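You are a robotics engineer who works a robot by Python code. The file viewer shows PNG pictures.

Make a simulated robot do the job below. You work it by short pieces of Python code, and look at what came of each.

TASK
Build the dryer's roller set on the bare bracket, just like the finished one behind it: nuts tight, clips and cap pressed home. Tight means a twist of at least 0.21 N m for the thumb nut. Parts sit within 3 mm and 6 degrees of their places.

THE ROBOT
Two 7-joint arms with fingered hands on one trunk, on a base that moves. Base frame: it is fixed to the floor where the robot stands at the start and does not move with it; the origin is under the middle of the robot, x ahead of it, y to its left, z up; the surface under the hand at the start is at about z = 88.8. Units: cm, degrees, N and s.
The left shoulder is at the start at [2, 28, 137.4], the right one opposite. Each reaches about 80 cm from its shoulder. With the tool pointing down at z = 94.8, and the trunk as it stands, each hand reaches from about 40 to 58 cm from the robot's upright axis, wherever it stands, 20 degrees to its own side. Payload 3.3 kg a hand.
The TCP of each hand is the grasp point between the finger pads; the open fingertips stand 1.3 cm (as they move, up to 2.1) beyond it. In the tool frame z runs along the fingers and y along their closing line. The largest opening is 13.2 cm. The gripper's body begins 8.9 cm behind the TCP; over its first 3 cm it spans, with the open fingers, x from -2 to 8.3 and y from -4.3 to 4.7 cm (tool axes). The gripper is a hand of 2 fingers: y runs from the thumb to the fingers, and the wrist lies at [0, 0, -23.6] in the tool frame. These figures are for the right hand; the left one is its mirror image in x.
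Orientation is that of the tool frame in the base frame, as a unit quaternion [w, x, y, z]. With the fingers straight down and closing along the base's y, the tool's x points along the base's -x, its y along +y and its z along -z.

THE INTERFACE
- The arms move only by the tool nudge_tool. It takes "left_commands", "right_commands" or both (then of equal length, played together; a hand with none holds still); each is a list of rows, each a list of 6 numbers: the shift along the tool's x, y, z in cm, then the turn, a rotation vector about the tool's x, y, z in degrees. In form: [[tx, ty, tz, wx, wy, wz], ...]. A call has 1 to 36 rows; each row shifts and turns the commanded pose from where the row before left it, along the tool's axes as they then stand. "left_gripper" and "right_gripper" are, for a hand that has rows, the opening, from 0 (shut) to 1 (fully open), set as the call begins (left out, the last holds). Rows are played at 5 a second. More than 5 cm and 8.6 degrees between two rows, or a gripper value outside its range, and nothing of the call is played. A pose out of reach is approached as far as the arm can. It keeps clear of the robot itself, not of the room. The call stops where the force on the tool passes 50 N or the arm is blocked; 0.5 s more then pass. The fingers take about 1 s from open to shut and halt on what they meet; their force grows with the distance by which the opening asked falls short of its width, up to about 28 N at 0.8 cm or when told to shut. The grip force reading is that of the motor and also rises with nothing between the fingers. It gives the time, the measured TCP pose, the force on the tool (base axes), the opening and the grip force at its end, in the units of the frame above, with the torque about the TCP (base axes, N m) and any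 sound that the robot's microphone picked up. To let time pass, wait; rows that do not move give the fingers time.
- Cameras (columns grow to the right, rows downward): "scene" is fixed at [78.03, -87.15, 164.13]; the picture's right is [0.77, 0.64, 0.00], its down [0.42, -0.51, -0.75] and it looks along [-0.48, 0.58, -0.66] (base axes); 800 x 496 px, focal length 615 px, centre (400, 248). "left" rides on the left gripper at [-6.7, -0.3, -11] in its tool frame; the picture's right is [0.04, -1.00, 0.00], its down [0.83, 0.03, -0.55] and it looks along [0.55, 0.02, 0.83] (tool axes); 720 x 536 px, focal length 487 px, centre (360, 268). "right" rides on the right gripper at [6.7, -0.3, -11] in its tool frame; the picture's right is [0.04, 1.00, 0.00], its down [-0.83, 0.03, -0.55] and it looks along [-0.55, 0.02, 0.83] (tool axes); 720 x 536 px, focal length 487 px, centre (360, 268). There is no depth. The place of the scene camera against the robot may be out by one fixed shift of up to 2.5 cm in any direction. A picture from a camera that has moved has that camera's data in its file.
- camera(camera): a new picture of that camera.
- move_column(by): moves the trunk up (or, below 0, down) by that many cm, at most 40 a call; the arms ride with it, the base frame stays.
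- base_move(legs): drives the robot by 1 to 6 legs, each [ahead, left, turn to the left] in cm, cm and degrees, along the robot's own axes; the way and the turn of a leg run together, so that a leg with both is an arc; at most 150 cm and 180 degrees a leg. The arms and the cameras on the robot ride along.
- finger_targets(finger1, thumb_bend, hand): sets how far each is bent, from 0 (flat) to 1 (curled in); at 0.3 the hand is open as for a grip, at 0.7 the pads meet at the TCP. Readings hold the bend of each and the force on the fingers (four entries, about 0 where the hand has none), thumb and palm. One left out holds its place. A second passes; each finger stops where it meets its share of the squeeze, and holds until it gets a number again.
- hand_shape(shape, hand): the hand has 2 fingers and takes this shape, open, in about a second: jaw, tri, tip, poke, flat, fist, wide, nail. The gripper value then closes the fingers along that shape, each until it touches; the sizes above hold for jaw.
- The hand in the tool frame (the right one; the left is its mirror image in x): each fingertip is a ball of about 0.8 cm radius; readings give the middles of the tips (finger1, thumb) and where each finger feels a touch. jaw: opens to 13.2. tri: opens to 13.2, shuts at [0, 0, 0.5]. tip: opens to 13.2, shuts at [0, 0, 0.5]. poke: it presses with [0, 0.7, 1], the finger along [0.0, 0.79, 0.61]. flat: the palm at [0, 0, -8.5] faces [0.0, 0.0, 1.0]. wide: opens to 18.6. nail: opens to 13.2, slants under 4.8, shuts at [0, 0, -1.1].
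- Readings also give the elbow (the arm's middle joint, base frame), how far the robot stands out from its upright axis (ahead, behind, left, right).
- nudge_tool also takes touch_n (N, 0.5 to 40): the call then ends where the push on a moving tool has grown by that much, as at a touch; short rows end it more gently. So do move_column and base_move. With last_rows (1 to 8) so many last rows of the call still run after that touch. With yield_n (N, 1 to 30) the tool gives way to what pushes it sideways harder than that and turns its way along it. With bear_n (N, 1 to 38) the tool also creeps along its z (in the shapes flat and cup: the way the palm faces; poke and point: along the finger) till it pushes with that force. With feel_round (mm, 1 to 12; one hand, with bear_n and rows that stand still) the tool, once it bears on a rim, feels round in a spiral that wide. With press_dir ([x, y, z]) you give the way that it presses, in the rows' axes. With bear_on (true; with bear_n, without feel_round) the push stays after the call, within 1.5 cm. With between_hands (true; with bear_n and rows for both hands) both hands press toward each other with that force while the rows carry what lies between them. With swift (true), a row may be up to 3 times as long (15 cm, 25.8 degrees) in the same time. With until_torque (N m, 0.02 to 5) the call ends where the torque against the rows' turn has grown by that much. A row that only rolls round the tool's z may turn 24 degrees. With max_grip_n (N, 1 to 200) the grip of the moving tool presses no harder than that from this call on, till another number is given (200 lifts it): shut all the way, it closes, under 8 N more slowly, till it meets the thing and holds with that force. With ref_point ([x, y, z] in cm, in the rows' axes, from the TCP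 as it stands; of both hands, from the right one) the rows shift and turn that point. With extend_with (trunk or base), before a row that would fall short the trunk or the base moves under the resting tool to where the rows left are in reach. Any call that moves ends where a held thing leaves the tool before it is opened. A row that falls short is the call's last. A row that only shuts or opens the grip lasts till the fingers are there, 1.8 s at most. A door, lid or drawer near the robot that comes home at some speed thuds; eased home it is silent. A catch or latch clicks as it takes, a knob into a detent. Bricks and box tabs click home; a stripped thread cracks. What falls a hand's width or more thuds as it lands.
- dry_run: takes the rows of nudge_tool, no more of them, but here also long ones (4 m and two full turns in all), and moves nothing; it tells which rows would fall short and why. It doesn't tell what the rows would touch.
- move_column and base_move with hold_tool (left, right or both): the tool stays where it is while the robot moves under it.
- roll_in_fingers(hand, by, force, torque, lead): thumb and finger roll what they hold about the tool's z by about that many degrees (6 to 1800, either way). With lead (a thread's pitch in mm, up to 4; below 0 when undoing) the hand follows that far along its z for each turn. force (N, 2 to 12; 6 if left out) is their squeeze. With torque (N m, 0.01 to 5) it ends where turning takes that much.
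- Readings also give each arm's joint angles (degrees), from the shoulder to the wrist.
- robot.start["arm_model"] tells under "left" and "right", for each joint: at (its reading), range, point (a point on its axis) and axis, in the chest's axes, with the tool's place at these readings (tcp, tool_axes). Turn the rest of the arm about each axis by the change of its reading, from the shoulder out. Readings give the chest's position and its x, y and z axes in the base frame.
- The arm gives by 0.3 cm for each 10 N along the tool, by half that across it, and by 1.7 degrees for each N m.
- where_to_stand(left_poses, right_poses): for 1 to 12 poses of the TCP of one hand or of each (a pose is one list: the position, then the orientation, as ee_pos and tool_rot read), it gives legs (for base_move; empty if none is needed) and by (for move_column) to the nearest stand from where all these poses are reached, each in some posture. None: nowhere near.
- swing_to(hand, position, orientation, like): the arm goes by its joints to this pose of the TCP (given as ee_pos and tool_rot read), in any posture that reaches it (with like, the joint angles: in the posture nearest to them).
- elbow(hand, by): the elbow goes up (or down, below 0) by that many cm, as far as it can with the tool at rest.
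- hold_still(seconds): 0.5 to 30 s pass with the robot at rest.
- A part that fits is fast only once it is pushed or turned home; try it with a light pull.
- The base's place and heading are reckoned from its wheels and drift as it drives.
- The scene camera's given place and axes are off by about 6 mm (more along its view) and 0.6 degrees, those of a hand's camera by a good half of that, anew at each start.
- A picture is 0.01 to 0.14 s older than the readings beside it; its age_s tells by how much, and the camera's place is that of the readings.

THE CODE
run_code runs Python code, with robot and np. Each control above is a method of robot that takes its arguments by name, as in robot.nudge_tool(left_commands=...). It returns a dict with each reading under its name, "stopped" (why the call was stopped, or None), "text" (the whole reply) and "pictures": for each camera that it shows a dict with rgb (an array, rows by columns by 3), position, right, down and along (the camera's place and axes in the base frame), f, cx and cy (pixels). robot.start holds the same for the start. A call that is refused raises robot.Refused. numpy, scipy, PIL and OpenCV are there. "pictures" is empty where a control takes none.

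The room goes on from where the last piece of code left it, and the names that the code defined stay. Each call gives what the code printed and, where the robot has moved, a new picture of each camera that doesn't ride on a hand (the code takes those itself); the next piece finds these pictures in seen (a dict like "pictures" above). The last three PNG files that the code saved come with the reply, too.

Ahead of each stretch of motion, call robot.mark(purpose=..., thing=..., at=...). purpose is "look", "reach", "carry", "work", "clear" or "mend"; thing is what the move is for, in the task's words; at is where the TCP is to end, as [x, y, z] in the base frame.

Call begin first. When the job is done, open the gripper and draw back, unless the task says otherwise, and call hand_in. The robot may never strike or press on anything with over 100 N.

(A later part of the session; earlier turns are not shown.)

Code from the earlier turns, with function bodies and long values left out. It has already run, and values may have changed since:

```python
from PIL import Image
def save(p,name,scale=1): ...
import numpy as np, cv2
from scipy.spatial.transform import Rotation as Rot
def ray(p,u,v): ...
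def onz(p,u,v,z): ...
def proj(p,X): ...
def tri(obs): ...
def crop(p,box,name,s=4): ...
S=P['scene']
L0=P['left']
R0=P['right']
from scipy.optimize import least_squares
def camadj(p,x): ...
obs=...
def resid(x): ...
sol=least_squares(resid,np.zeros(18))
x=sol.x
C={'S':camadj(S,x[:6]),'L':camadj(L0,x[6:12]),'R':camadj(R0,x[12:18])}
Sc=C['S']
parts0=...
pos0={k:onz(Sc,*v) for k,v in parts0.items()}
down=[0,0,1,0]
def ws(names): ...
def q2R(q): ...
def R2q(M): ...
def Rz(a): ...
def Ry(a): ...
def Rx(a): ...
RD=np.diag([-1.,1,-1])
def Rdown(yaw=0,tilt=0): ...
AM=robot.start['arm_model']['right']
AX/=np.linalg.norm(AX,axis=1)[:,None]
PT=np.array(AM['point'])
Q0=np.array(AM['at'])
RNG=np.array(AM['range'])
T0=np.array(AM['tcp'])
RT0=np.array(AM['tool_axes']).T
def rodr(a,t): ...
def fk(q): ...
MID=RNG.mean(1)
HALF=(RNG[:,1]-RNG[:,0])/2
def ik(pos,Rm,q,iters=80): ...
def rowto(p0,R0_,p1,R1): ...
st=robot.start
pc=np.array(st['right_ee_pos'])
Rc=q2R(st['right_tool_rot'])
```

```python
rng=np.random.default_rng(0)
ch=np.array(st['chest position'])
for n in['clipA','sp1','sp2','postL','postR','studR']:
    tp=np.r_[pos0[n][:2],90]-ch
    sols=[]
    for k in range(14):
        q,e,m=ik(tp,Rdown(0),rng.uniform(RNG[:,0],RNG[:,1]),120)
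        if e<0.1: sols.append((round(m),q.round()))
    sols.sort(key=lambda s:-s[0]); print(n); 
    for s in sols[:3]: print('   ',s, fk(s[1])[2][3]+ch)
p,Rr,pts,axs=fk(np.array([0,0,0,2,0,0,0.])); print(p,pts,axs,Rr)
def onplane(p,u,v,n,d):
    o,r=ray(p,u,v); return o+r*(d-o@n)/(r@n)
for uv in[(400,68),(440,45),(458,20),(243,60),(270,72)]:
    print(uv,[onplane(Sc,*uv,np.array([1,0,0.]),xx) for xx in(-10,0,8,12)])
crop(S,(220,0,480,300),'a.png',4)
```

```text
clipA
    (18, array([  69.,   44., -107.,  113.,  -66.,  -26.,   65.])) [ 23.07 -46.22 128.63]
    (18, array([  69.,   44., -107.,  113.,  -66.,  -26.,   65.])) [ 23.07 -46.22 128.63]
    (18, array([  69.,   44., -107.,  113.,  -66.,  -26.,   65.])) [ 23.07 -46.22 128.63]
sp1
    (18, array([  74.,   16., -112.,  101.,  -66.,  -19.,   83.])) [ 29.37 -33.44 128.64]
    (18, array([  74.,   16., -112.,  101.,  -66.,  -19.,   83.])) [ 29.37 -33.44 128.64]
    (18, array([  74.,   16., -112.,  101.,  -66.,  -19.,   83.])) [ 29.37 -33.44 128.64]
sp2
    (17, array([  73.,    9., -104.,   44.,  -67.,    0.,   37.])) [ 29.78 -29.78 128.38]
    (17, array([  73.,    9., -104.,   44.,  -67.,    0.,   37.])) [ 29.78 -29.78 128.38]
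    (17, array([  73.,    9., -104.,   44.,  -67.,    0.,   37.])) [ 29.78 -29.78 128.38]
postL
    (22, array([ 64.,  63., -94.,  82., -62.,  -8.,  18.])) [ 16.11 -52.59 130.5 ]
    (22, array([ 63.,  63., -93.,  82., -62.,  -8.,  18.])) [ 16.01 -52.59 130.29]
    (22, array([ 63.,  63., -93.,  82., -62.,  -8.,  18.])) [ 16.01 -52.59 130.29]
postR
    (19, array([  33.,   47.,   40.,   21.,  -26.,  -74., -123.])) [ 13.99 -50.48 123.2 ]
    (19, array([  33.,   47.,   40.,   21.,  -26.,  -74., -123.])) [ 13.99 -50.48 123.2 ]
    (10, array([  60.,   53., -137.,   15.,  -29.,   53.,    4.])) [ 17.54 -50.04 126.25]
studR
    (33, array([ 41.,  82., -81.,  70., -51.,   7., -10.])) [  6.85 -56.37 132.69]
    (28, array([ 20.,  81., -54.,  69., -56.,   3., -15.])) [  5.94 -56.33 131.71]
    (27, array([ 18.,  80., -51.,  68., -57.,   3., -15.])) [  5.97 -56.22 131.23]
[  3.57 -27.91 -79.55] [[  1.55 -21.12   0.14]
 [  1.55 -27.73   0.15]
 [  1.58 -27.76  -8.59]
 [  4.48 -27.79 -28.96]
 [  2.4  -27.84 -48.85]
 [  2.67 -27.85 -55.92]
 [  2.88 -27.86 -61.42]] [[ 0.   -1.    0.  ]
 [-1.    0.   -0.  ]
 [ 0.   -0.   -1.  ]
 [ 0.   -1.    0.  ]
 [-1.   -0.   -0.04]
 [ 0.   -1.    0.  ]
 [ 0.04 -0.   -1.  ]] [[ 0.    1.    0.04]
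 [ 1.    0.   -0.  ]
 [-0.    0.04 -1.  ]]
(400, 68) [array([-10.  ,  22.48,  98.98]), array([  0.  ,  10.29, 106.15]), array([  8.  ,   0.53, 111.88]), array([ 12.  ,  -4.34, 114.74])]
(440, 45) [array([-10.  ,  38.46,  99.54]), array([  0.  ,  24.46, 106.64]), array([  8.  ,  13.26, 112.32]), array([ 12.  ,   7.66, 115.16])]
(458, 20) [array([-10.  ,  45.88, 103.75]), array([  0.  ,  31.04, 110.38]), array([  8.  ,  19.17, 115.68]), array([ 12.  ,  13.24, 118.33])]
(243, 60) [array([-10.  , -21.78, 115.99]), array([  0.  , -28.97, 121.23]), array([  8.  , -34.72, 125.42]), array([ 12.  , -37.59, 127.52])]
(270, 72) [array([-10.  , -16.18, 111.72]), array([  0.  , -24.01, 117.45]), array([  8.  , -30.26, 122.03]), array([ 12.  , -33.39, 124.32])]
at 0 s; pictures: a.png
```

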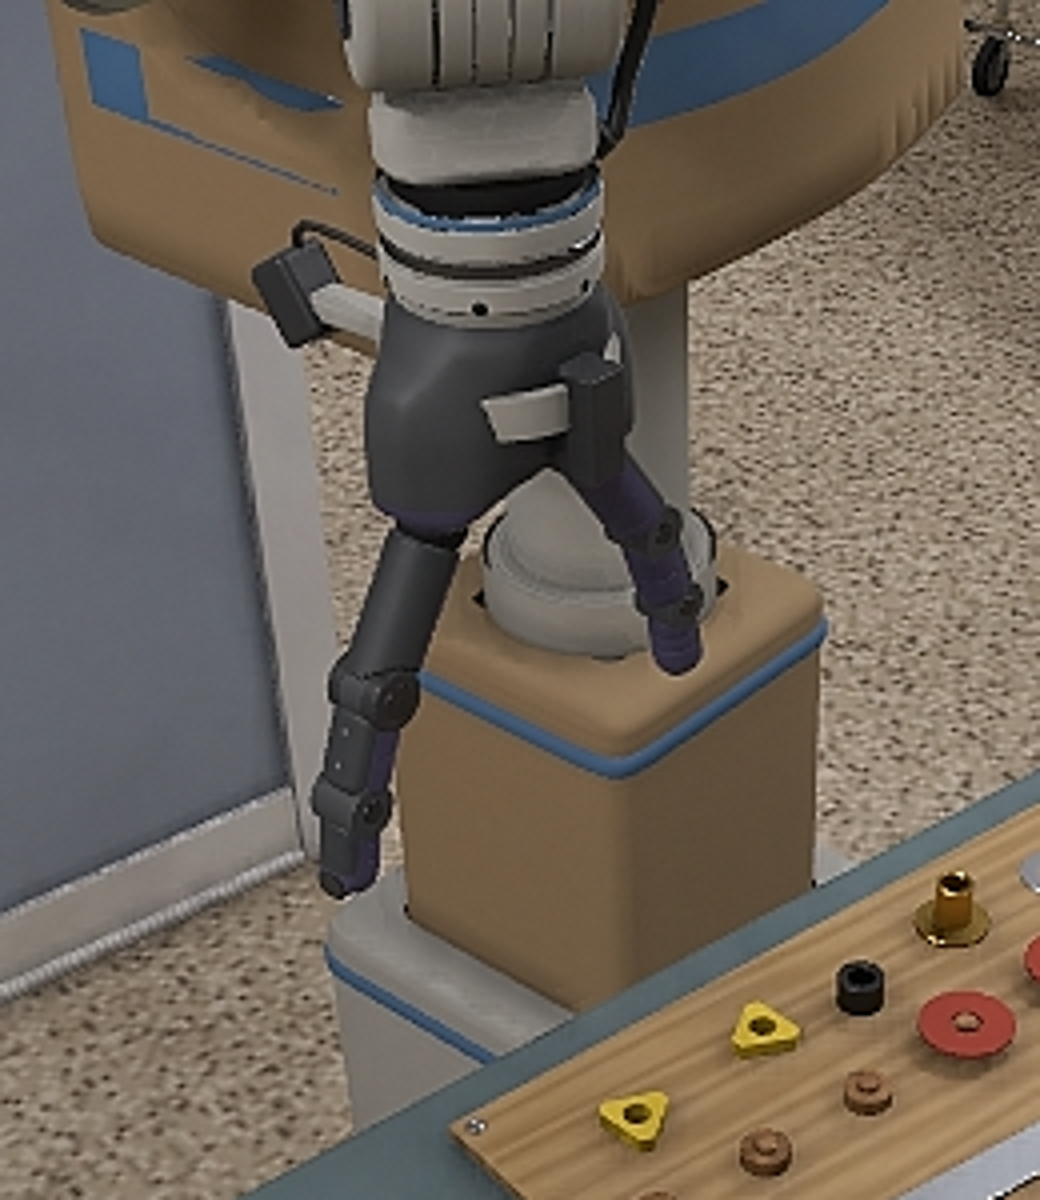

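```python
nT=np.array([0.983,-0.183]);dT=23.3
targets=[(n,89) for n in ['clipA','clipB','sp1','w1','red1','rolB','cap','sp4','nutA']]+[(n,z) for n in['postL','postR','studL','studR'] for z in(90,100)]
res=[]
for th in(20,30,40,50,60):
  for dn in(3,6):
    for by in np.arange(-36,-5,2.):
      bx=(dn-nT[1]*by)/nT[0]
      for dz in(0,-5,-10):
        chp=np.array([bx,by,137.3+dz]); Rm=Rz(th); sh=chp+Rm@np.array([2,-27.9,0])
        ds=[np.linalg.norm(np.r_[pos0[n][:2],z+23.6]-sh) for n,z in targets]
        loc=[Rm.T@(np.r_[pos0[n][:2],z]-chp) for n,z in targets]
        dch=min(np.hypot(max(abs(l[0])-14,0),max(abs(l[1])-22,0)) for l in loc)
        res.append((max(ds),min(ds),dch,th,round(bx,1),by,dz,dn))
res=[r for r in res if r[0]<52.5]
res.sort(key=lambda r:-(min(52.5-r[0],r[1]-20,r[2]-6)))
for r in res[:25]: print(np.round(r,1))
print(np.linalg.norm(fk(np.array([0,0,0,12,0,0,0.]))[2][5]-PT[1]),[ (a,round(np.linalg.norm(fk(np.array([0,0,0,a,0,0,0.]))[2][5]-PT[1]),1)) for a in(20,30,40,60,100,120,130,140)])
```

```text
[ 51.7  19.8   4.8  60.    1.2 -10.   -5.    3. ]
[51.7 20.   4.8 50.   1.9 -6.  -5.   3. ]
[ 52.   25.    4.1  60.    0.8 -12.    0.    3. ]
[ 49.9  20.1   4.1  60.    0.8 -12.   -5.    3. ]
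[51.9 25.1  3.8 50.   1.6 -8.   0.   3. ]
[49.9 20.2  3.8 50.   1.6 -8.  -5.   3. ]
[ 50.2  24.8   3.5  60.    0.4 -14.    0.    3. ]
[ 48.1  19.8   3.5  60.    0.4 -14.   -5.    3. ]
[ 51.6  23.6   3.2  60.   -0.3 -18.    0.    3. ]
[ 49.4  19.9   3.2  60.   -0.3 -18.   -5.    3. ]
[ 50.5  24.8   3.1  60.    0.1 -16.    0.    3. ]
[ 48.2  19.8   3.1  60.    0.1 -16.   -5.    3. ]
[51.6 20.6  2.8 40.   1.6 -8.  -5.   3. ]
[ 50.9  24.9   2.8  50.    1.2 -10.    0.    3. ]
[ 48.6  20.    2.8  50.    1.2 -10.   -5.    3. ]
[50.6 20.6  2.7 40.   1.9 -6.  -5.   3. ]
[ 50.9  20.2   2.7  50.    0.4 -14.   -5.    3. ]
[ 51.9  18.3   2.6  60.   -1.  -22.   -5.    3. ]
[ 51.9  24.9   2.5  50.    0.8 -12.    0.    3. ]
[ 49.7  20.    2.5  50.    0.8 -12.   -5.    3. ]
[ 50.6  19.7   2.5  60.   -0.7 -20.   -5.    3. ]
[51.5 19.8  2.4 50.   5.  -6.  -5.   6. ]
[ 51.7  16.6   2.3  50.   -0.3 -18.  -10.    3. ]
[ 51.7  19.9   2.2  60.    4.2 -10.   -5.    6. ]
[ 50.2  16.2   2.6  60.   -1.  -22.  -10.    3. ]
56.28053414127552 [(20, np.float64(56.1)), (30, np.float64(55.6)), (40, np.float64(54.6)), (60, np.float64(51.3)), (100, np.float64(40.4)), (120, np.float64(33.0)), (130, np.float64(28.9)), (140, np.float64(24.6))]
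at 0 s; pictures: none, as the robot has not moved
```

```python
res=[]
for th in(10,20,30,40,50,60):
  for dn in(3,5,7):
    for by in np.arange(-36,3,2.):
      bx=(dn-nT[1]*by)/nT[0]
      for dz in(0,-4,-8,-12):
        chp=np.array([bx,by,137.3+dz]); Rm=Rz(th); sh=chp+Rm@np.array([1.55,-27.7,0])
        ds=[np.linalg.norm(np.r_[pos0[n][:2],z+23.6]-sh) for n,z in targets]
        loc=[Rm.T@(np.r_[pos0[n][:2],z]-chp) for n,z in targets]
        dch=min(np.hypot(max(abs(l[0])-14,0),max(abs(l[1])-22,0)) for l in loc)
        res.append((max(ds),min(ds),dch,th,round(bx,1),by,dz,dn))
res=[r for r in res if r[0]<54.8 and r[1]>24]
res.sort(key=lambda r:-r[2])
print(len(res))
def evalstand(th,bx,by,dz,yaws=None,verbose=False):
    chp=np.array([bx,by,137.3+dz]); Rm=Rz(th); worst=99;out=[]
    for n,z in targets:
        q,e,m=ik(Rm.T@(np.r_[pos0[n][:2],z]-chp),Rm.T@Rdown(th if yaws is None else yaws),[65,50,-100,90,-60,-10,30],60)
        if e>0.2:m=-e
        out.append((n,z,round(m)))
        if verbose: print(n,z,q.round(),round(m),Rm@fk(q)[2][3]+chp)
        worst=min(worst,m)
    return worst,sorted(out,key=lambda o:o[2])[:3]
for r in res[:45]: print(np.round(r,1),evalstand(*r[3:7]))
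```

```text
46
[54.1 25.5  5.1 40.   2.7 -2.   0.   3. ] (np.float64(-10.712041429763515), [('postR', 90, -11), ('studR', 100, -1), ('studL', 100, 4)])
[ 53.5  24.9   4.8  60.    1.2 -10.    0.    3. ] (np.float64(-25.956384162368177), [('studR', 100, -26), ('studL', 100, -24), ('postR', 100, -13)])
[53.5 25.   4.8 50.   1.9 -6.   0.   3. ] (np.float64(-9.64398264749942), [('studR', 100, -10), ('studL', 100, -9), ('postR', 100, -2)])
[54.5 26.6  4.3 30.   3.1  0.   0.   3. ] (np.float64(-12.912233470216268), [('postR', 90, -13), ('rolB', 89, 3), ('clipA', 89, 9)])
[ 51.8  25.    4.1  60.    0.8 -12.    0.    3. ] (np.float64(-26.15055310606791), [('studR', 100, -26), ('studL', 100, -24), ('postR', 100, -11)])
[52.4 25.6  3.8 40.   2.3 -4.   0.   3. ] (np.float64(0.08280165832064768), [('studR', 100, 0), ('studL', 100, 4), ('clipA', 89, 7)])
[53.9 25.1  3.8 40.   4.7 -2.   0.   5. ] (np.float64(-8.402383255984173), [('postR', 90, -8), ('studR', 100, -2), ('studL', 100, 0)])
[51.8 25.1  3.8 50.   1.6 -8.   0.   3. ] (np.float64(-10.129866716687605), [('studR', 100, -10), ('studL', 100, -9), ('postR', 100, -4)])
[ 50.   24.8   3.5  60.    0.4 -14.    0.    3. ] (np.float64(-26.12143591305194), [('studR', 100, -26), ('studL', 100, -23), ('postR', 100, -10)])
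[53.4 24.9  3.2 50.   4.  -6.   0.   5. ] (np.float64(-13.223308891591588), [('studL', 100, -13), ('studR', 100, -13), ('postR', 100, -5)])
[53.5 25.9  3.2 30.   5.1  0.   0.   5. ] (np.float64(-9.59883927469995), [('postR', 90, -10), ('studR', 100, 7), ('clipA', 89, 8)])
[ 50.9  24.8   3.1  60.    0.1 -16.    0.    3. ] (np.float64(-26.150600853422212), [('studR', 100, -26), ('studL', 100, -22), ('postR', 100, -10)])
[ 53.5  24.8   3.1  60.    3.2 -10.    0.    5. ] (np.float64(-31.569959152704758), [('studL', 100, -32), ('studR', 100, -30), ('postR', 100, -14)])
[54.2 25.5  2.8 40.   1.6 -8.   0.   3. ] (np.float64(2.3629663794368128), [('studR', 100, 2), ('studL', 100, 5), ('clipA', 89, 6)])
[ 51.3  25.    2.8  50.    1.2 -10.    0.    3. ] (np.float64(-10.242729255832023), [('studR', 100, -10), ('studL', 100, -8), ('postR', 100, -3)])
[53.2 25.5  2.7 40.   1.9 -6.   0.   3. ] (np.float64(1.2144251768027061), [('studR', 100, 1), ('studL', 100, 4), ('clipA', 89, 6)])
[ 53.5  24.2   2.7  50.    0.4 -14.    0.    3. ] (np.float64(-9.985895494966682), [('studR', 100, -10), ('studL', 100, -7), ('postR', 100, -1)])
[ 52.4  25.    2.5  50.    0.8 -12.    0.    3. ] (np.float64(-10.182171634320778), [('studR', 100, -10), ('studL', 100, -7), ('postR', 100, -2)])
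[52.2 25.3  2.5 40.   4.3 -4.   0.   5. ] (np.float64(-1.3549827993012187), [('studR', 100, -1), ('studL', 100, 1), ('clipA', 89, 6)])
[53.8 24.8  2.5 40.   6.7 -2.   0.   7. ] (np.float64(-6.504405971730596), [('postR', 90, -7), ('studR', 100, -4), ('studL', 100, -3)])
[ 51.7  25.    2.4  60.    2.9 -12.    0.    5. ] (np.float64(-32.12941656821754), [('studL', 100, -32), ('studR', 100, -31), ('postR', 100, -12)])
[51.6 25.   2.2 50.   3.6 -8.   0.   5. ] (np.float64(-13.413862841104761), [('studL', 100, -13), ('studR', 100, -13), ('postR', 100, -5)])
[53.2 25.4  2.2 30.   7.1  0.   0.   7. ] (np.float64(-6.203863130295168), [('postR', 90, -6), ('studR', 100, 5), ('clipB', 89, 6)])
[54.7 25.8  1.9 30.   4.3 -4.   0.   5. ] (np.float64(-1.5863090814632952), [('rolB', 89, -2), ('clipA', 89, 7), ('clipB', 89, 10)])
[53.7 25.8  1.7 30.   4.7 -2.   0.   5. ] (np.float64(7.2335798056284375), [('clipA', 89, 7), ('studR', 100, 8), ('clipB', 89, 9)])
[ 49.9  24.8   1.7  60.    2.5 -14.    0.    5. ] (np.float64(-31.042364554289755), [('studR', 100, -31), ('studL', 100, -30), ('postR', 100, -13)])
[53.4 24.8  1.6 50.   6.  -6.   0.   7. ] (np.float64(-17.54764140382445), [('studL', 100, -18), ('studR', 100, -16), ('postR', 100, -7)])
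[54.4 26.5  1.6 20.   7.5  2.   0.   7. ] (np.float64(0.34139764989069477), [('rolB', 89, 0), ('clipA', 89, 9), ('clipB', 89, 9)])
[ 53.7  24.7   1.4  40.    3.2 -10.    0.    5. ] (np.float64(0.6887682543136293), [('studR', 100, 1), ('studL', 100, 2), ('postL', 100, 4)])
[ 53.5  24.9   1.3  60.    5.3 -10.    0.    7. ] (np.float64(-15.774985192905458), [('clipB', 89, -16), ('postR', 100, -16), ('postL', 100, -12)])
[51.5 25.1  1.2 40.   4.  -6.   0.   5. ] (np.float64(-0.5876417977289791), [('studR', 100, -1), ('studL', 100, 1), ('postR', 100, 4)])
[52.  25.   1.2 40.   6.4 -4.   0.   7. ] (np.float64(-3.033620449898922), [('studL', 100, -3), ('studR', 100, -3), ('postR', 100, 3)])
[ 49.9  24.8   1.2  50.    3.2 -10.    0.    5. ] (np.float64(-13.678177369301322), [('studR', 100, -14), ('studL', 100, -12), ('postR', 100, -4)])
[ 49.3  24.4   1.1  60.    2.1 -16.    0.    5. ] (np.float64(-31.15963179749003), [('studR', 100, -31), ('studL', 100, -27), ('postR', 100, -13)])
[54.1 25.4  1.  30.   6.  -6.   0.   7. ] (np.float64(5.943527894260058), [('clipA', 89, 6), ('rolB', 89, 6), ('postL', 100, 7)])
[52.6 25.1  1.  40.   3.6 -8.   0.   5. ] (np.float64(0.31763468553265284), [('studR', 100, 0), ('studL', 100, 1), ('clipA', 89, 5)])
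[51.6 25.   0.6 50.   5.6 -8.   0.   7. ] (np.float64(-17.361877960660507), [('studL', 100, -17), ('studR', 100, -17), ('postR', 100, -7)])
[ 51.7  25.1   0.6  60.    4.9 -12.    0.    7. ] (np.float64(-15.597575661481951), [('postR', 100, -16), ('postL', 100, -10), ('studR', 100, -5)])
[52.  25.4  0.6 30.   6.7 -2.   0.   7. ] (np.float64(6.086852219006943), [('clipA', 89, 6), ('studR', 100, 6), ('clipB', 89, 7)])
[ 50.8  24.8   0.5  50.    2.9 -12.    0.    5. ] (np.float64(-13.936924784056357), [('studR', 100, -14), ('studL', 100, -12), ('postR', 100, -3)])
[53.  25.3  0.2 30.   6.4 -4.   0.   7. ] (np.float64(5.884207898045133), [('clipA', 89, 6), ('studR', 100, 8), ('clipB', 89, 9)])
[51.  24.8  0.  40.   5.6 -8.   0.   7. ] (np.float64(-2.679257373928326), [('studL', 100, -3), ('studR', 100, -2), ('postR', 100, 3)])
[50.3 24.8  0.  40.   6.  -6.   0.   7. ] (np.float64(-2.919811210222369), [('studL', 100, -3), ('studR', 100, -2), ('postR', 100, 2)])
[ 49.2  24.2   0.   50.    4.9 -12.    0.    7. ] (np.float64(-17.640177750185515), [('studR', 100, -18), ('studL', 100, -17), ('postR', 100, -4)])
[ 49.8  24.8   0.   50.    5.3 -10.    0.    7. ] (np.float64(-17.406419249991384), [('studL', 100, -17), ('studR', 100, -17), ('postR', 100, -5)])
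at 0 s; pictures: none, as the robot has not moved
```

```python
sA=onz(Sc,298,325.7,88.85);sB=onz(Sc,139,415.5,88.85);sC=onz(Sc,260.5,415.5,88.85)
ey=(sA-sB)/np.linalg.norm(sA-sB);ex=np.array([ey[1],-ey[0],0]);print(sA,sB,sC,np.degrees(np.arctan2(ey[1],ey[0])),np.linalg.norm(sA-sB))
oB=(sA+sB)/2
for n in['postL','postR','studL','studR']: print(n,(pos0[n]-oB)@ex,(pos0[n]-oB)@ey)
print('sC',(sC-oB)@ex,(sC-oB)@ey)
d=np.array([64.53,-53.64,102.06])-[53.95,-50.04,99.74]; print(d@ex,d@ey,d[2])
d=np.array([54.97,-56.57,102.62])-[53.95,-50.04,99.74]; print(d@ex,d@ey,d[2])
Rr_=C['R']
print('plate corner',tri([(Sc,429.2,401.6),(Rr_,100+925/6,290+213/6)]))
print('wood corner',tri([(Sc,429,391.5),(Rr_,100+1012/6,290+170/6)]))
crop(S,(110,300,370,496),'a.png',6)
```

```text
[ 23.88 -44.39  88.85] [ 19.03 -69.99  88.85] [ 32.06 -59.26  88.85] 79.27524721056358 26.05654041740576
postL 9.425133482660923 11.371903810031423
postR 9.432887653602547 -11.679356741066773
studL 0.8198110487047026 6.602032692059699
studR 0.7798998632605542 -6.966686328107065
sC 10.808433573110435 -0.06315363983981821
11.065121757087436 -1.5682730951050048 2.3200000000000074
2.217358053505657 -6.2261242569156625 2.8800000000000097
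plate corner (array([ 53.21, -48.95,  99.85]), [array([-0.1,  0.1]), array([0.1, 0.1])])
wood corner (array([ 52.34, -47.76,  99.88]), [array([ 0.3, -0.1]), array([-0.5, -0.3])])
at 0 s; pictures: a.png
```

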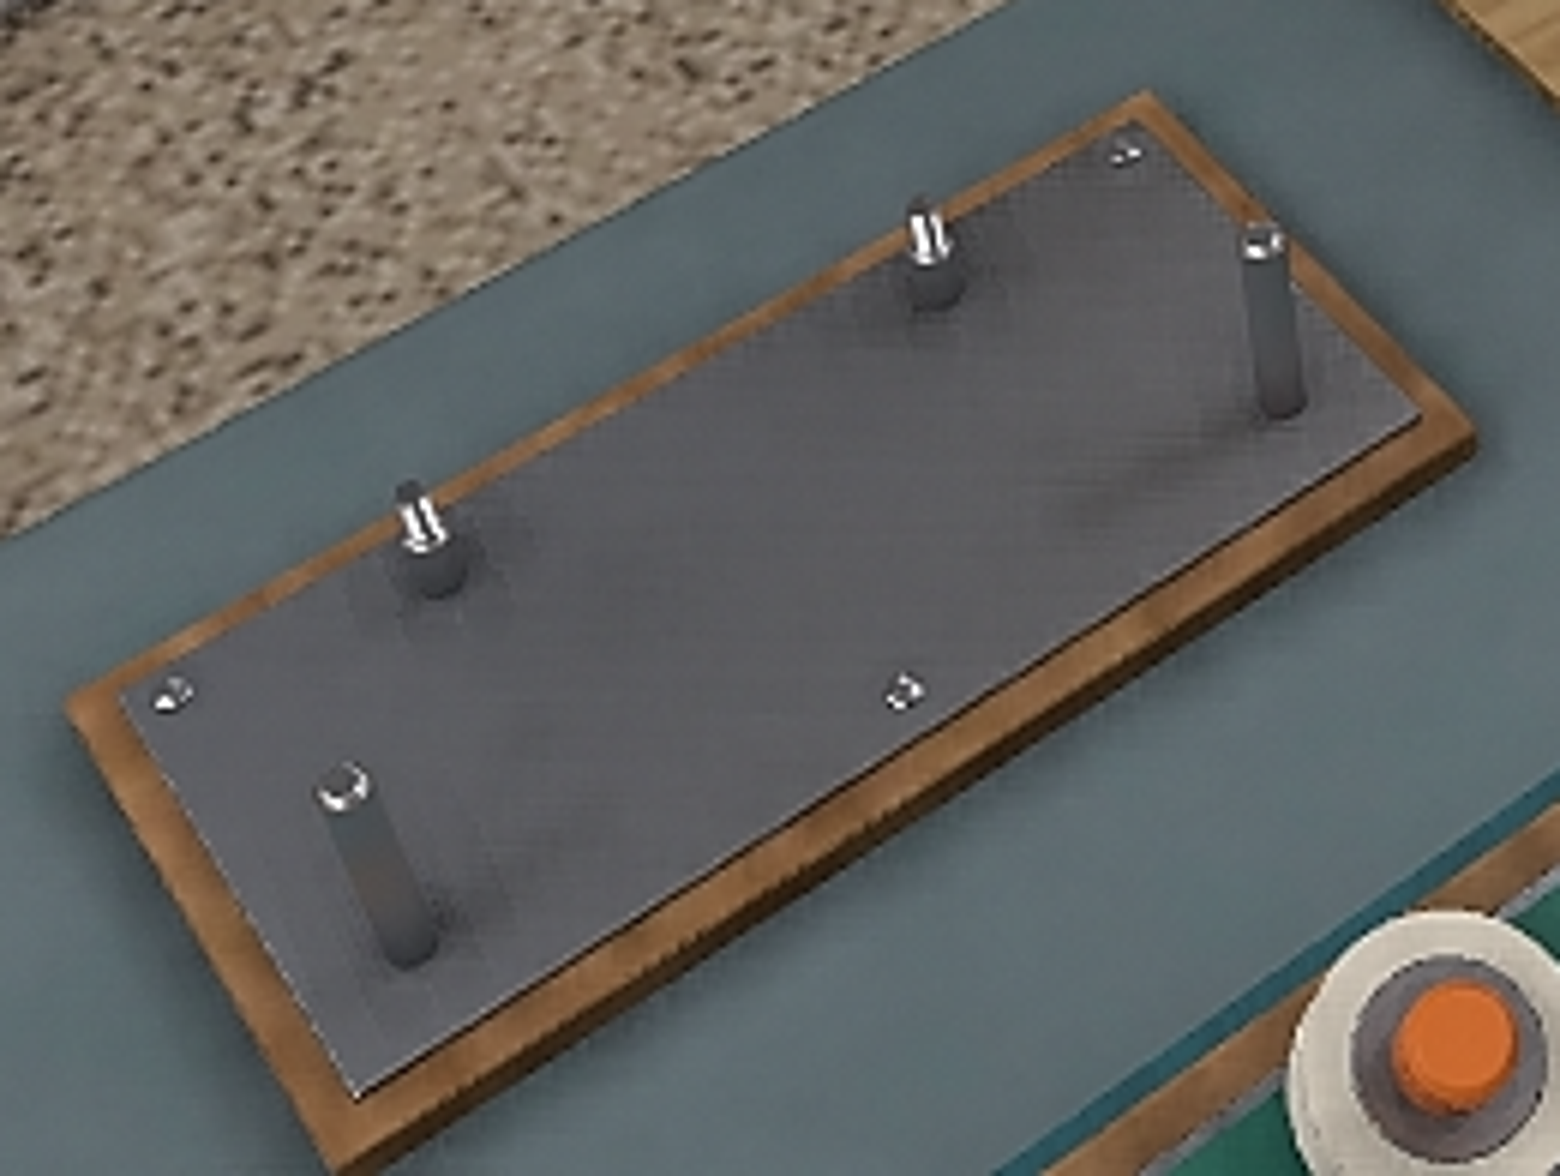

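```python
from scipy.spatial.transform import Slerp
ST={'r':robot.start}
def pose(r=None,h='right'):
    r=r or ST['r']; return np.array(r[h+'_ee_pos'],float),q2R(r[h+'_tool_rot'])
def pathrows(p0,R0_,wps,v=4.5,w=8.0,rnd=2.5,ease=True,vend=None):
    """rows along a corner-rounded polyline; wps = [(pos,R or None)]"""
    Ps=[np.array(p0,float)];Rs=[R0_]
    for p,Rm in wps: Ps.append(np.array(p,float));Rs.append(Rs[-1] if Rm is None else Rm)
    n=len(Ps)
    seg=[max(np.linalg.norm(Ps[i+1]-Ps[i])/v,np.degrees(Rot.from_matrix(Rs[i].T@Rs[i+1]).magnitude())/w,1e-4) for i in range(n-1)]
    T=np.r_[0,np.cumsum(seg)]
    sl=Slerp(T,Rot.from_matrix(np.array(Rs)))
    def lin(t): return np.array([np.interp(t,T,[p[k] for p in Ps]) for k in range(3)])
    def at(t):
        for i in range(1,n-1):
            la=np.linalg.norm(Ps[i]-Ps[i-1]);lb=np.linalg.norm(Ps[i+1]-Ps[i])
            if la<1e-3 or lb<1e-3: continue
            rr=min(rnd,la/2,lb/2); ta=T[i]-seg[i-1]*rr/la; tb=T[i]+seg[i]*rr/lb
            if ta<t<tb:
                s=(t-ta)/(tb-ta); return (1-s)**2*lin(ta)+2*s*(1-s)*Ps[i]+s*s*lin(tb)
        return lin(t)
    if ease:
        N=max(int(np.ceil(T[-1]+1.4)),2)
        wts=np.ones(N); wts[0]=0.5; wts[-1]=0.3
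        if N>2: wts[-2]=0.75
    else:
        N=max(int(np.ceil(T[-1]-1e-6)),1); wts=np.ones(N)
    ts=np.cumsum(wts)/wts.sum()*T[-1]
    rows=[];pp,Rp=Ps[0],Rs[0]
    for t in ts:
        t=min(t,T[-1]); pn,Rn=at(t),sl(t).as_matrix()
        rows.append([float(a) for a in rowto(pp,Rp,pn,Rn)]);pp,Rp=pn,Rn
    return rows
def show(r):
    p,Rm=pose(r); yaw=np.degrees(np.arctan2(-Rm[0,1],Rm[1,1]))
    print('t',r['time'],'stop',r['stopped'],'p',p,'yaw %.1f'%yaw,'zax',np.round(Rm[:,2],3).tolist(),'F',r['right_force'],'M',r['right_wrist_torque'],'w',r['right_width'],'g',r['right_grasp_force'],'q',np.round(r['right_joint angles']).astype(int).tolist())
    extra=[l for l in r['text'].split('\n') if not l.startswith(('left_','right_','time','trunk travel','robot x','stands out','chest '))]
    if extra: print('   >>',' | '.join(extra))
def nudge(rows,grip=None,quiet=False,**kw):
    if grip is not None: kw['right_gripper']=float(grip)
    r=robot.nudge_tool(right_commands=rows,**kw); ST['r']=r
    if not quiet: show(r)
    return r
def go(wps,grip=None,v=4.5,w=8.0,rnd=2.5,ease=True,**kw):
    p0,R0_=pose(); return nudge(pathrows(p0,R0_,wps,v,w,rnd,ease),grip,**kw)
PICS={}
def snap(name,cam='right',scale=1.5,file=None):
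    p=robot.camera(camera=cam)['pictures'][cam]; p['tcp']=pose(); PICS[name]=p
    Image.fromarray(p['rgb']).save('raw_%s.jpg'%name,quality=98)
    if scale: save(p,file or name+'.png',scale)
    return p
look=np.array([45.7,-61.7,108.2]);Rlook=Rdown(-10.7,52)
pre=np.array([38,-57,118.]);Rpre=Rdown(-10.7,35)
for tp,Rm in((pre,Rpre),(look,Rlook)):
    q,e,m=ik(tp-ch,Rm,[60,50,-90,90,-50,0,20]);print(q,e,m,fk(q)[2][3]+ch)
qpre=ik(pre-ch,Rpre,[60,50,-90,90,-50,0,20])[0]
for s in np.linspace(0,1,7):
    p,Rr,pts,_=fk(Q0*(1-s)+qpre*s);print(p+ch,pts[5]+ch,pts[3]+ch)
pl,Rl=pose(h='left')
print(robot.dry_run(left_commands=pathrows(pl,Rl,[(pl+[0,20,0],None)]))['text'])
print(robot.dry_run(right_commands=pathrows(*pose(),[(look,Rlook)]))['text'])
```

```text
[ 45.91 100.25 -39.34 111.71 -62.55  -6.14  26.03] 0.0006617122318619734 21.446523770863124 [  1.09 -56.88 141.48]
[ 48.59  90.74 -76.59  94.34 -10.83 -11.86   7.59] 1.2067978915728813e-06 49.66009405072349 [  4.25 -57.07 136.46]
[ 33.73 -40.72 119.97] [ 33.55 -40.64 143.61] [ 13.77 -46.66 156.62]
[ 34.6  -46.63 121.9 ] [ 30.66 -45.75 145.2 ] [  9.17 -49.3  156.12]
[ 34.56 -51.5  122.7 ] [ 27.69 -49.89 145.27] [  5.2  -51.61 154.33]
[ 34.37 -55.02 122.31] [ 25.27 -52.88 144.02] [  2.23 -53.56 151.55]
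[ 34.67 -57.06 121.02] [ 23.87 -54.63 141.9 ] [  0.51 -55.1  148.18]
[ 35.85 -57.66 119.38] [ 23.69 -55.14 139.49] [  0.15 -56.21 144.66]
[ 38. -57. 118.] [ 24.67 -54.48 137.36] [  1.09 -56.88 141.48]
every row is in reach
left fingertips at the last pose, as now bent (base frame): [[34.5, 25.7, 117.3], [34.5, 10.8, 117.3]]
every row is in reach
right fingertips at the last pose, as now bent (base frame): [[47.3, -54.4, 108.1], [44.6, -68.9, 108.1]]
at 0 s; pictures: scene
```

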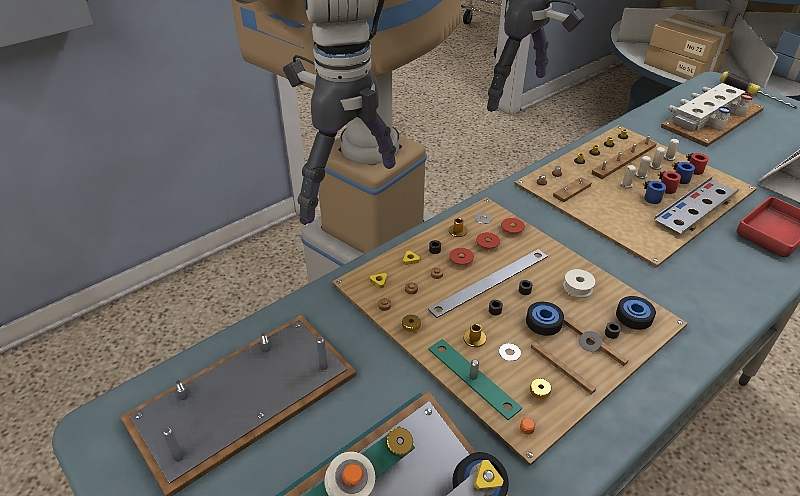

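```python
robot.mark(purpose='look',thing='finished roller set',at=list(look))
r=robot.swing_to(hand='right',position=list(pre),orientation=R2q(Rpre),like=[48,92,-62,108,-45,-6,20]);ST['r']=r;show(r)
p=snap('pre',scale=2)
```

```text
t 3.3 stop None p [ 37.97 -56.85 118.09] yaw -10.5 zax [0.562, -0.103, -0.821] F [-0.3, -0.3, 0.6] M [0.02, 0.01, 0.05] w 13.19 g 0.1 q [54, 99, -44, 113, -66, -7, 26]
at 3 s; pictures: scene, pre.png
```

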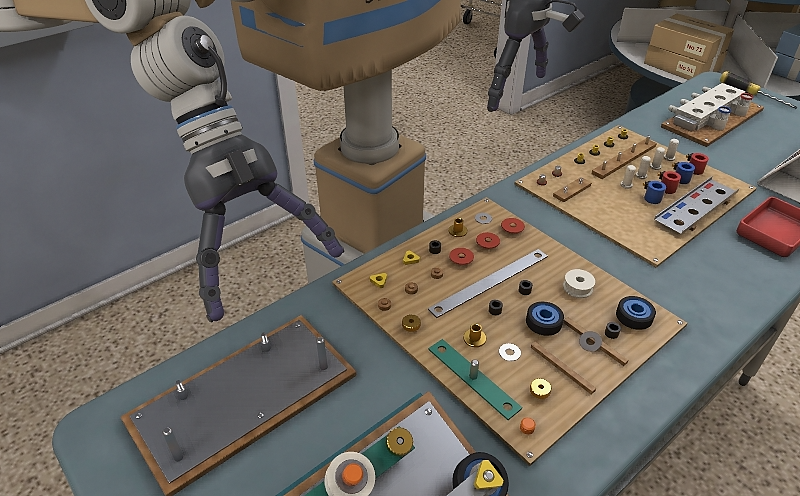

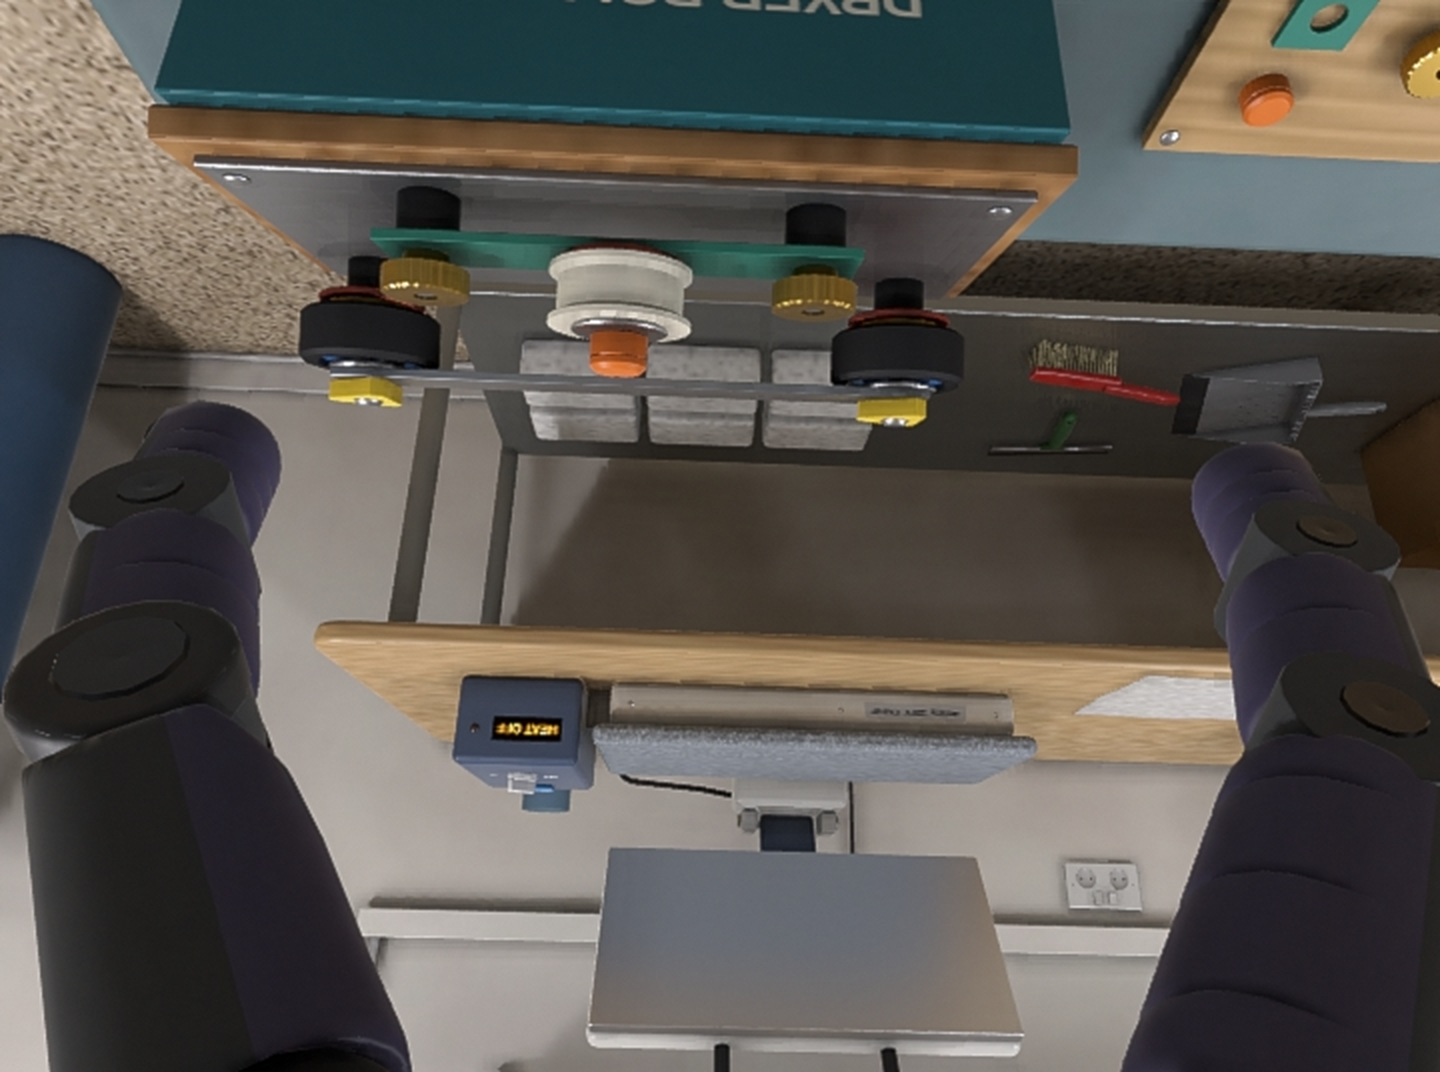

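```python
look=np.array([46.0,-61.7,107.8])
rr=pathrows(*pose(),[(look,Rlook)],v=3,w=4)
pl,Rl=pose(h='left')
n=len(rr); wts=np.ones(n);wts[0]=.5;wts[-1]=.3;wts[-2]=.75;wts/=wts.sum()
ll=[list(Rl.T@np.array([0,20,0.])*w_)+[0,0,0] for w_ in wts];print(n,max(wts)*20)
r=robot.nudge_tool(right_commands=rr,left_commands=ll);ST['r']=r;show(r);print(r['left_ee_pos'])
p=snap('side',scale=0)
im=Image.fromarray(p['rgb']).rotate(180); im.resize((1440,1072),Image.LANCZOS).save('side.png')
```

```text
7 3.603603603603604
t 5.8 stop None p [ 46.02 -61.86 107.76] yaw -10.8 zax [0.773, -0.148, -0.616] F [0.1, -0.1, 0.1] M [0.01, 0.05, 0.03] w 13.19 g 0.0 q [41, 91, -69, 95, -11, -12, 8]
   >> left joints allow a turn about the tool's z of: [80.0, -260.0] | right joints allow a turn about the tool's z of: [160.0, -180.0]
[34.55, 18.24, 117.66]
at 6 s; pictures: scene, side.png
```

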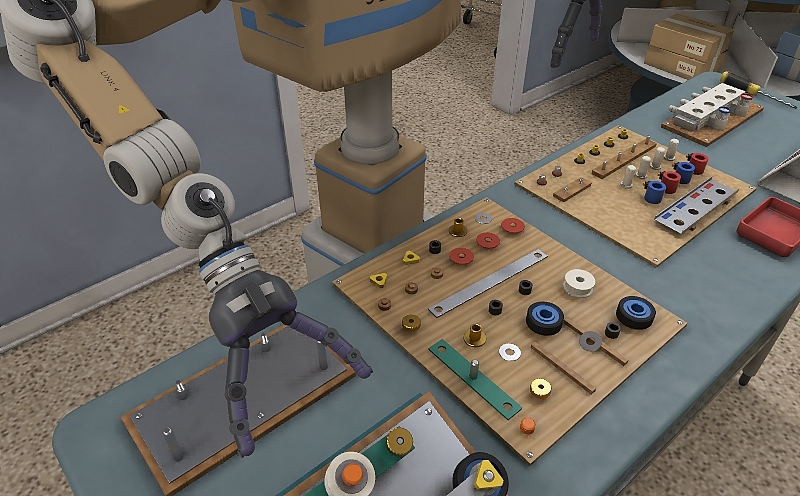

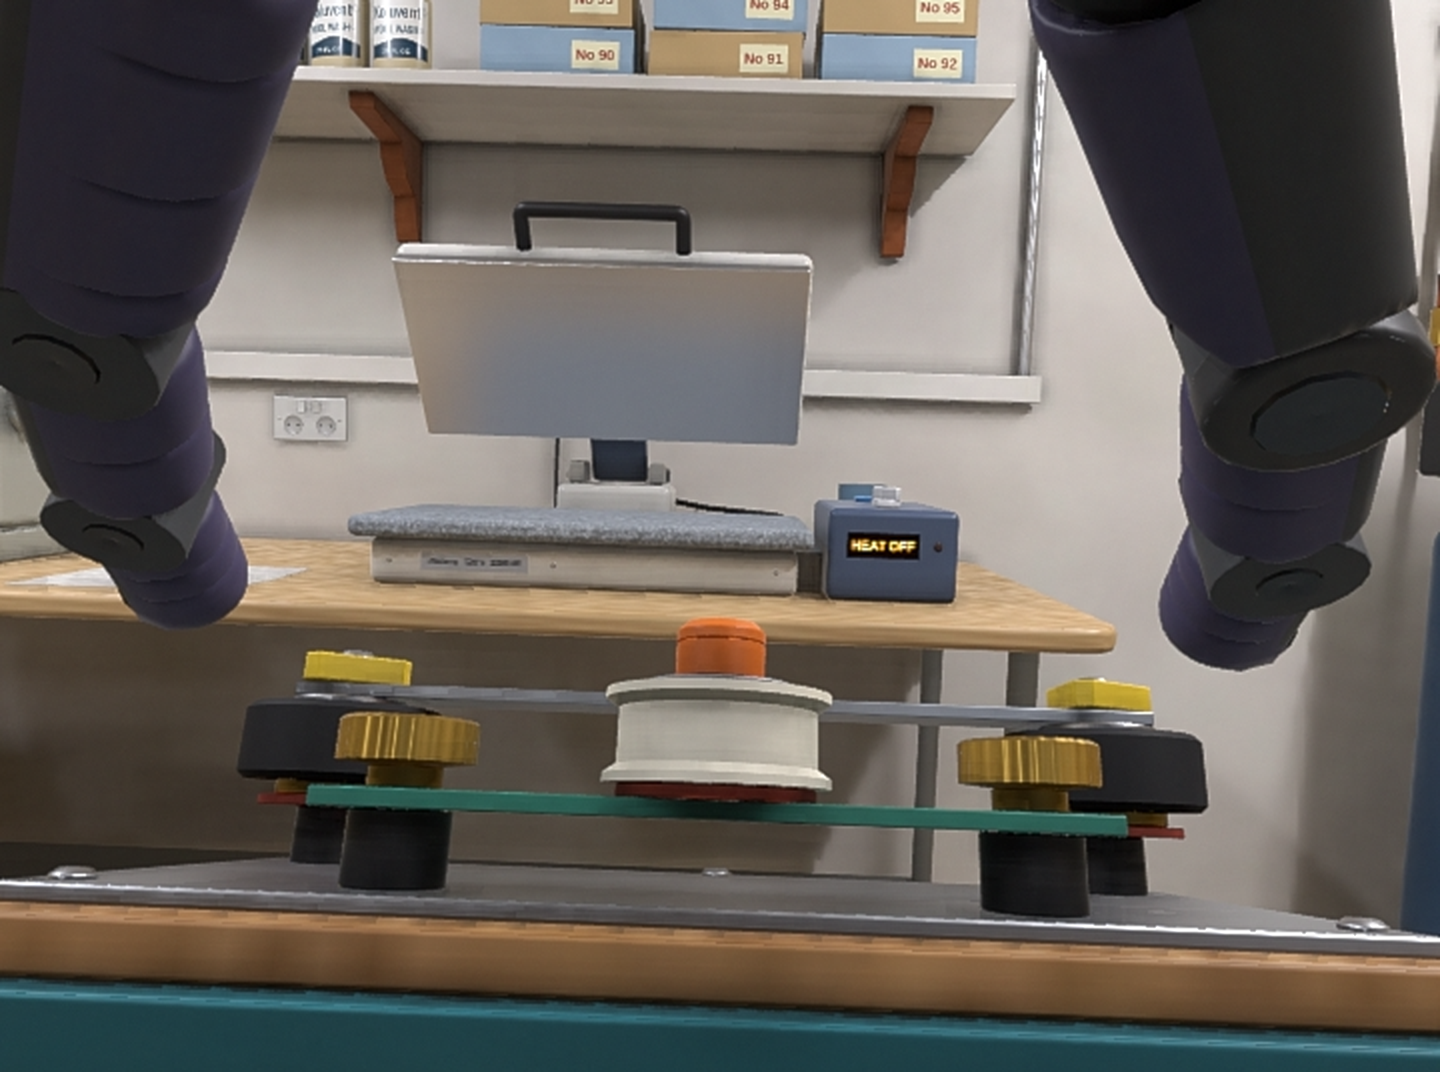

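```python
p=PICS['side']
# average several frames to cut the grain
fr=[robot.camera(camera='right')['pictures']['right']['rgb'].astype(float) for i in range(6)]
p['rgb']=np.mean(fr,0).round().astype(np.uint8)
im=Image.fromarray(p['rgb']).rotate(180)
g=lambda im:Image.fromarray((255*(np.asarray(im)/255.)**0.75).astype(np.uint8))
g(im.crop((110,310,260,455))).resize((1200,1160),Image.BICUBIC).save('a.png')
g(im.crop((285,295,435,440))).resize((1200,1160),Image.BICUBIC).save('b.png')
g(im.crop((465,325,615,470))).resize((1200,1160),Image.BICUBIC).save('c.png')
```

```text
at 6 s; pictures: a.png, b.png, c.png
```

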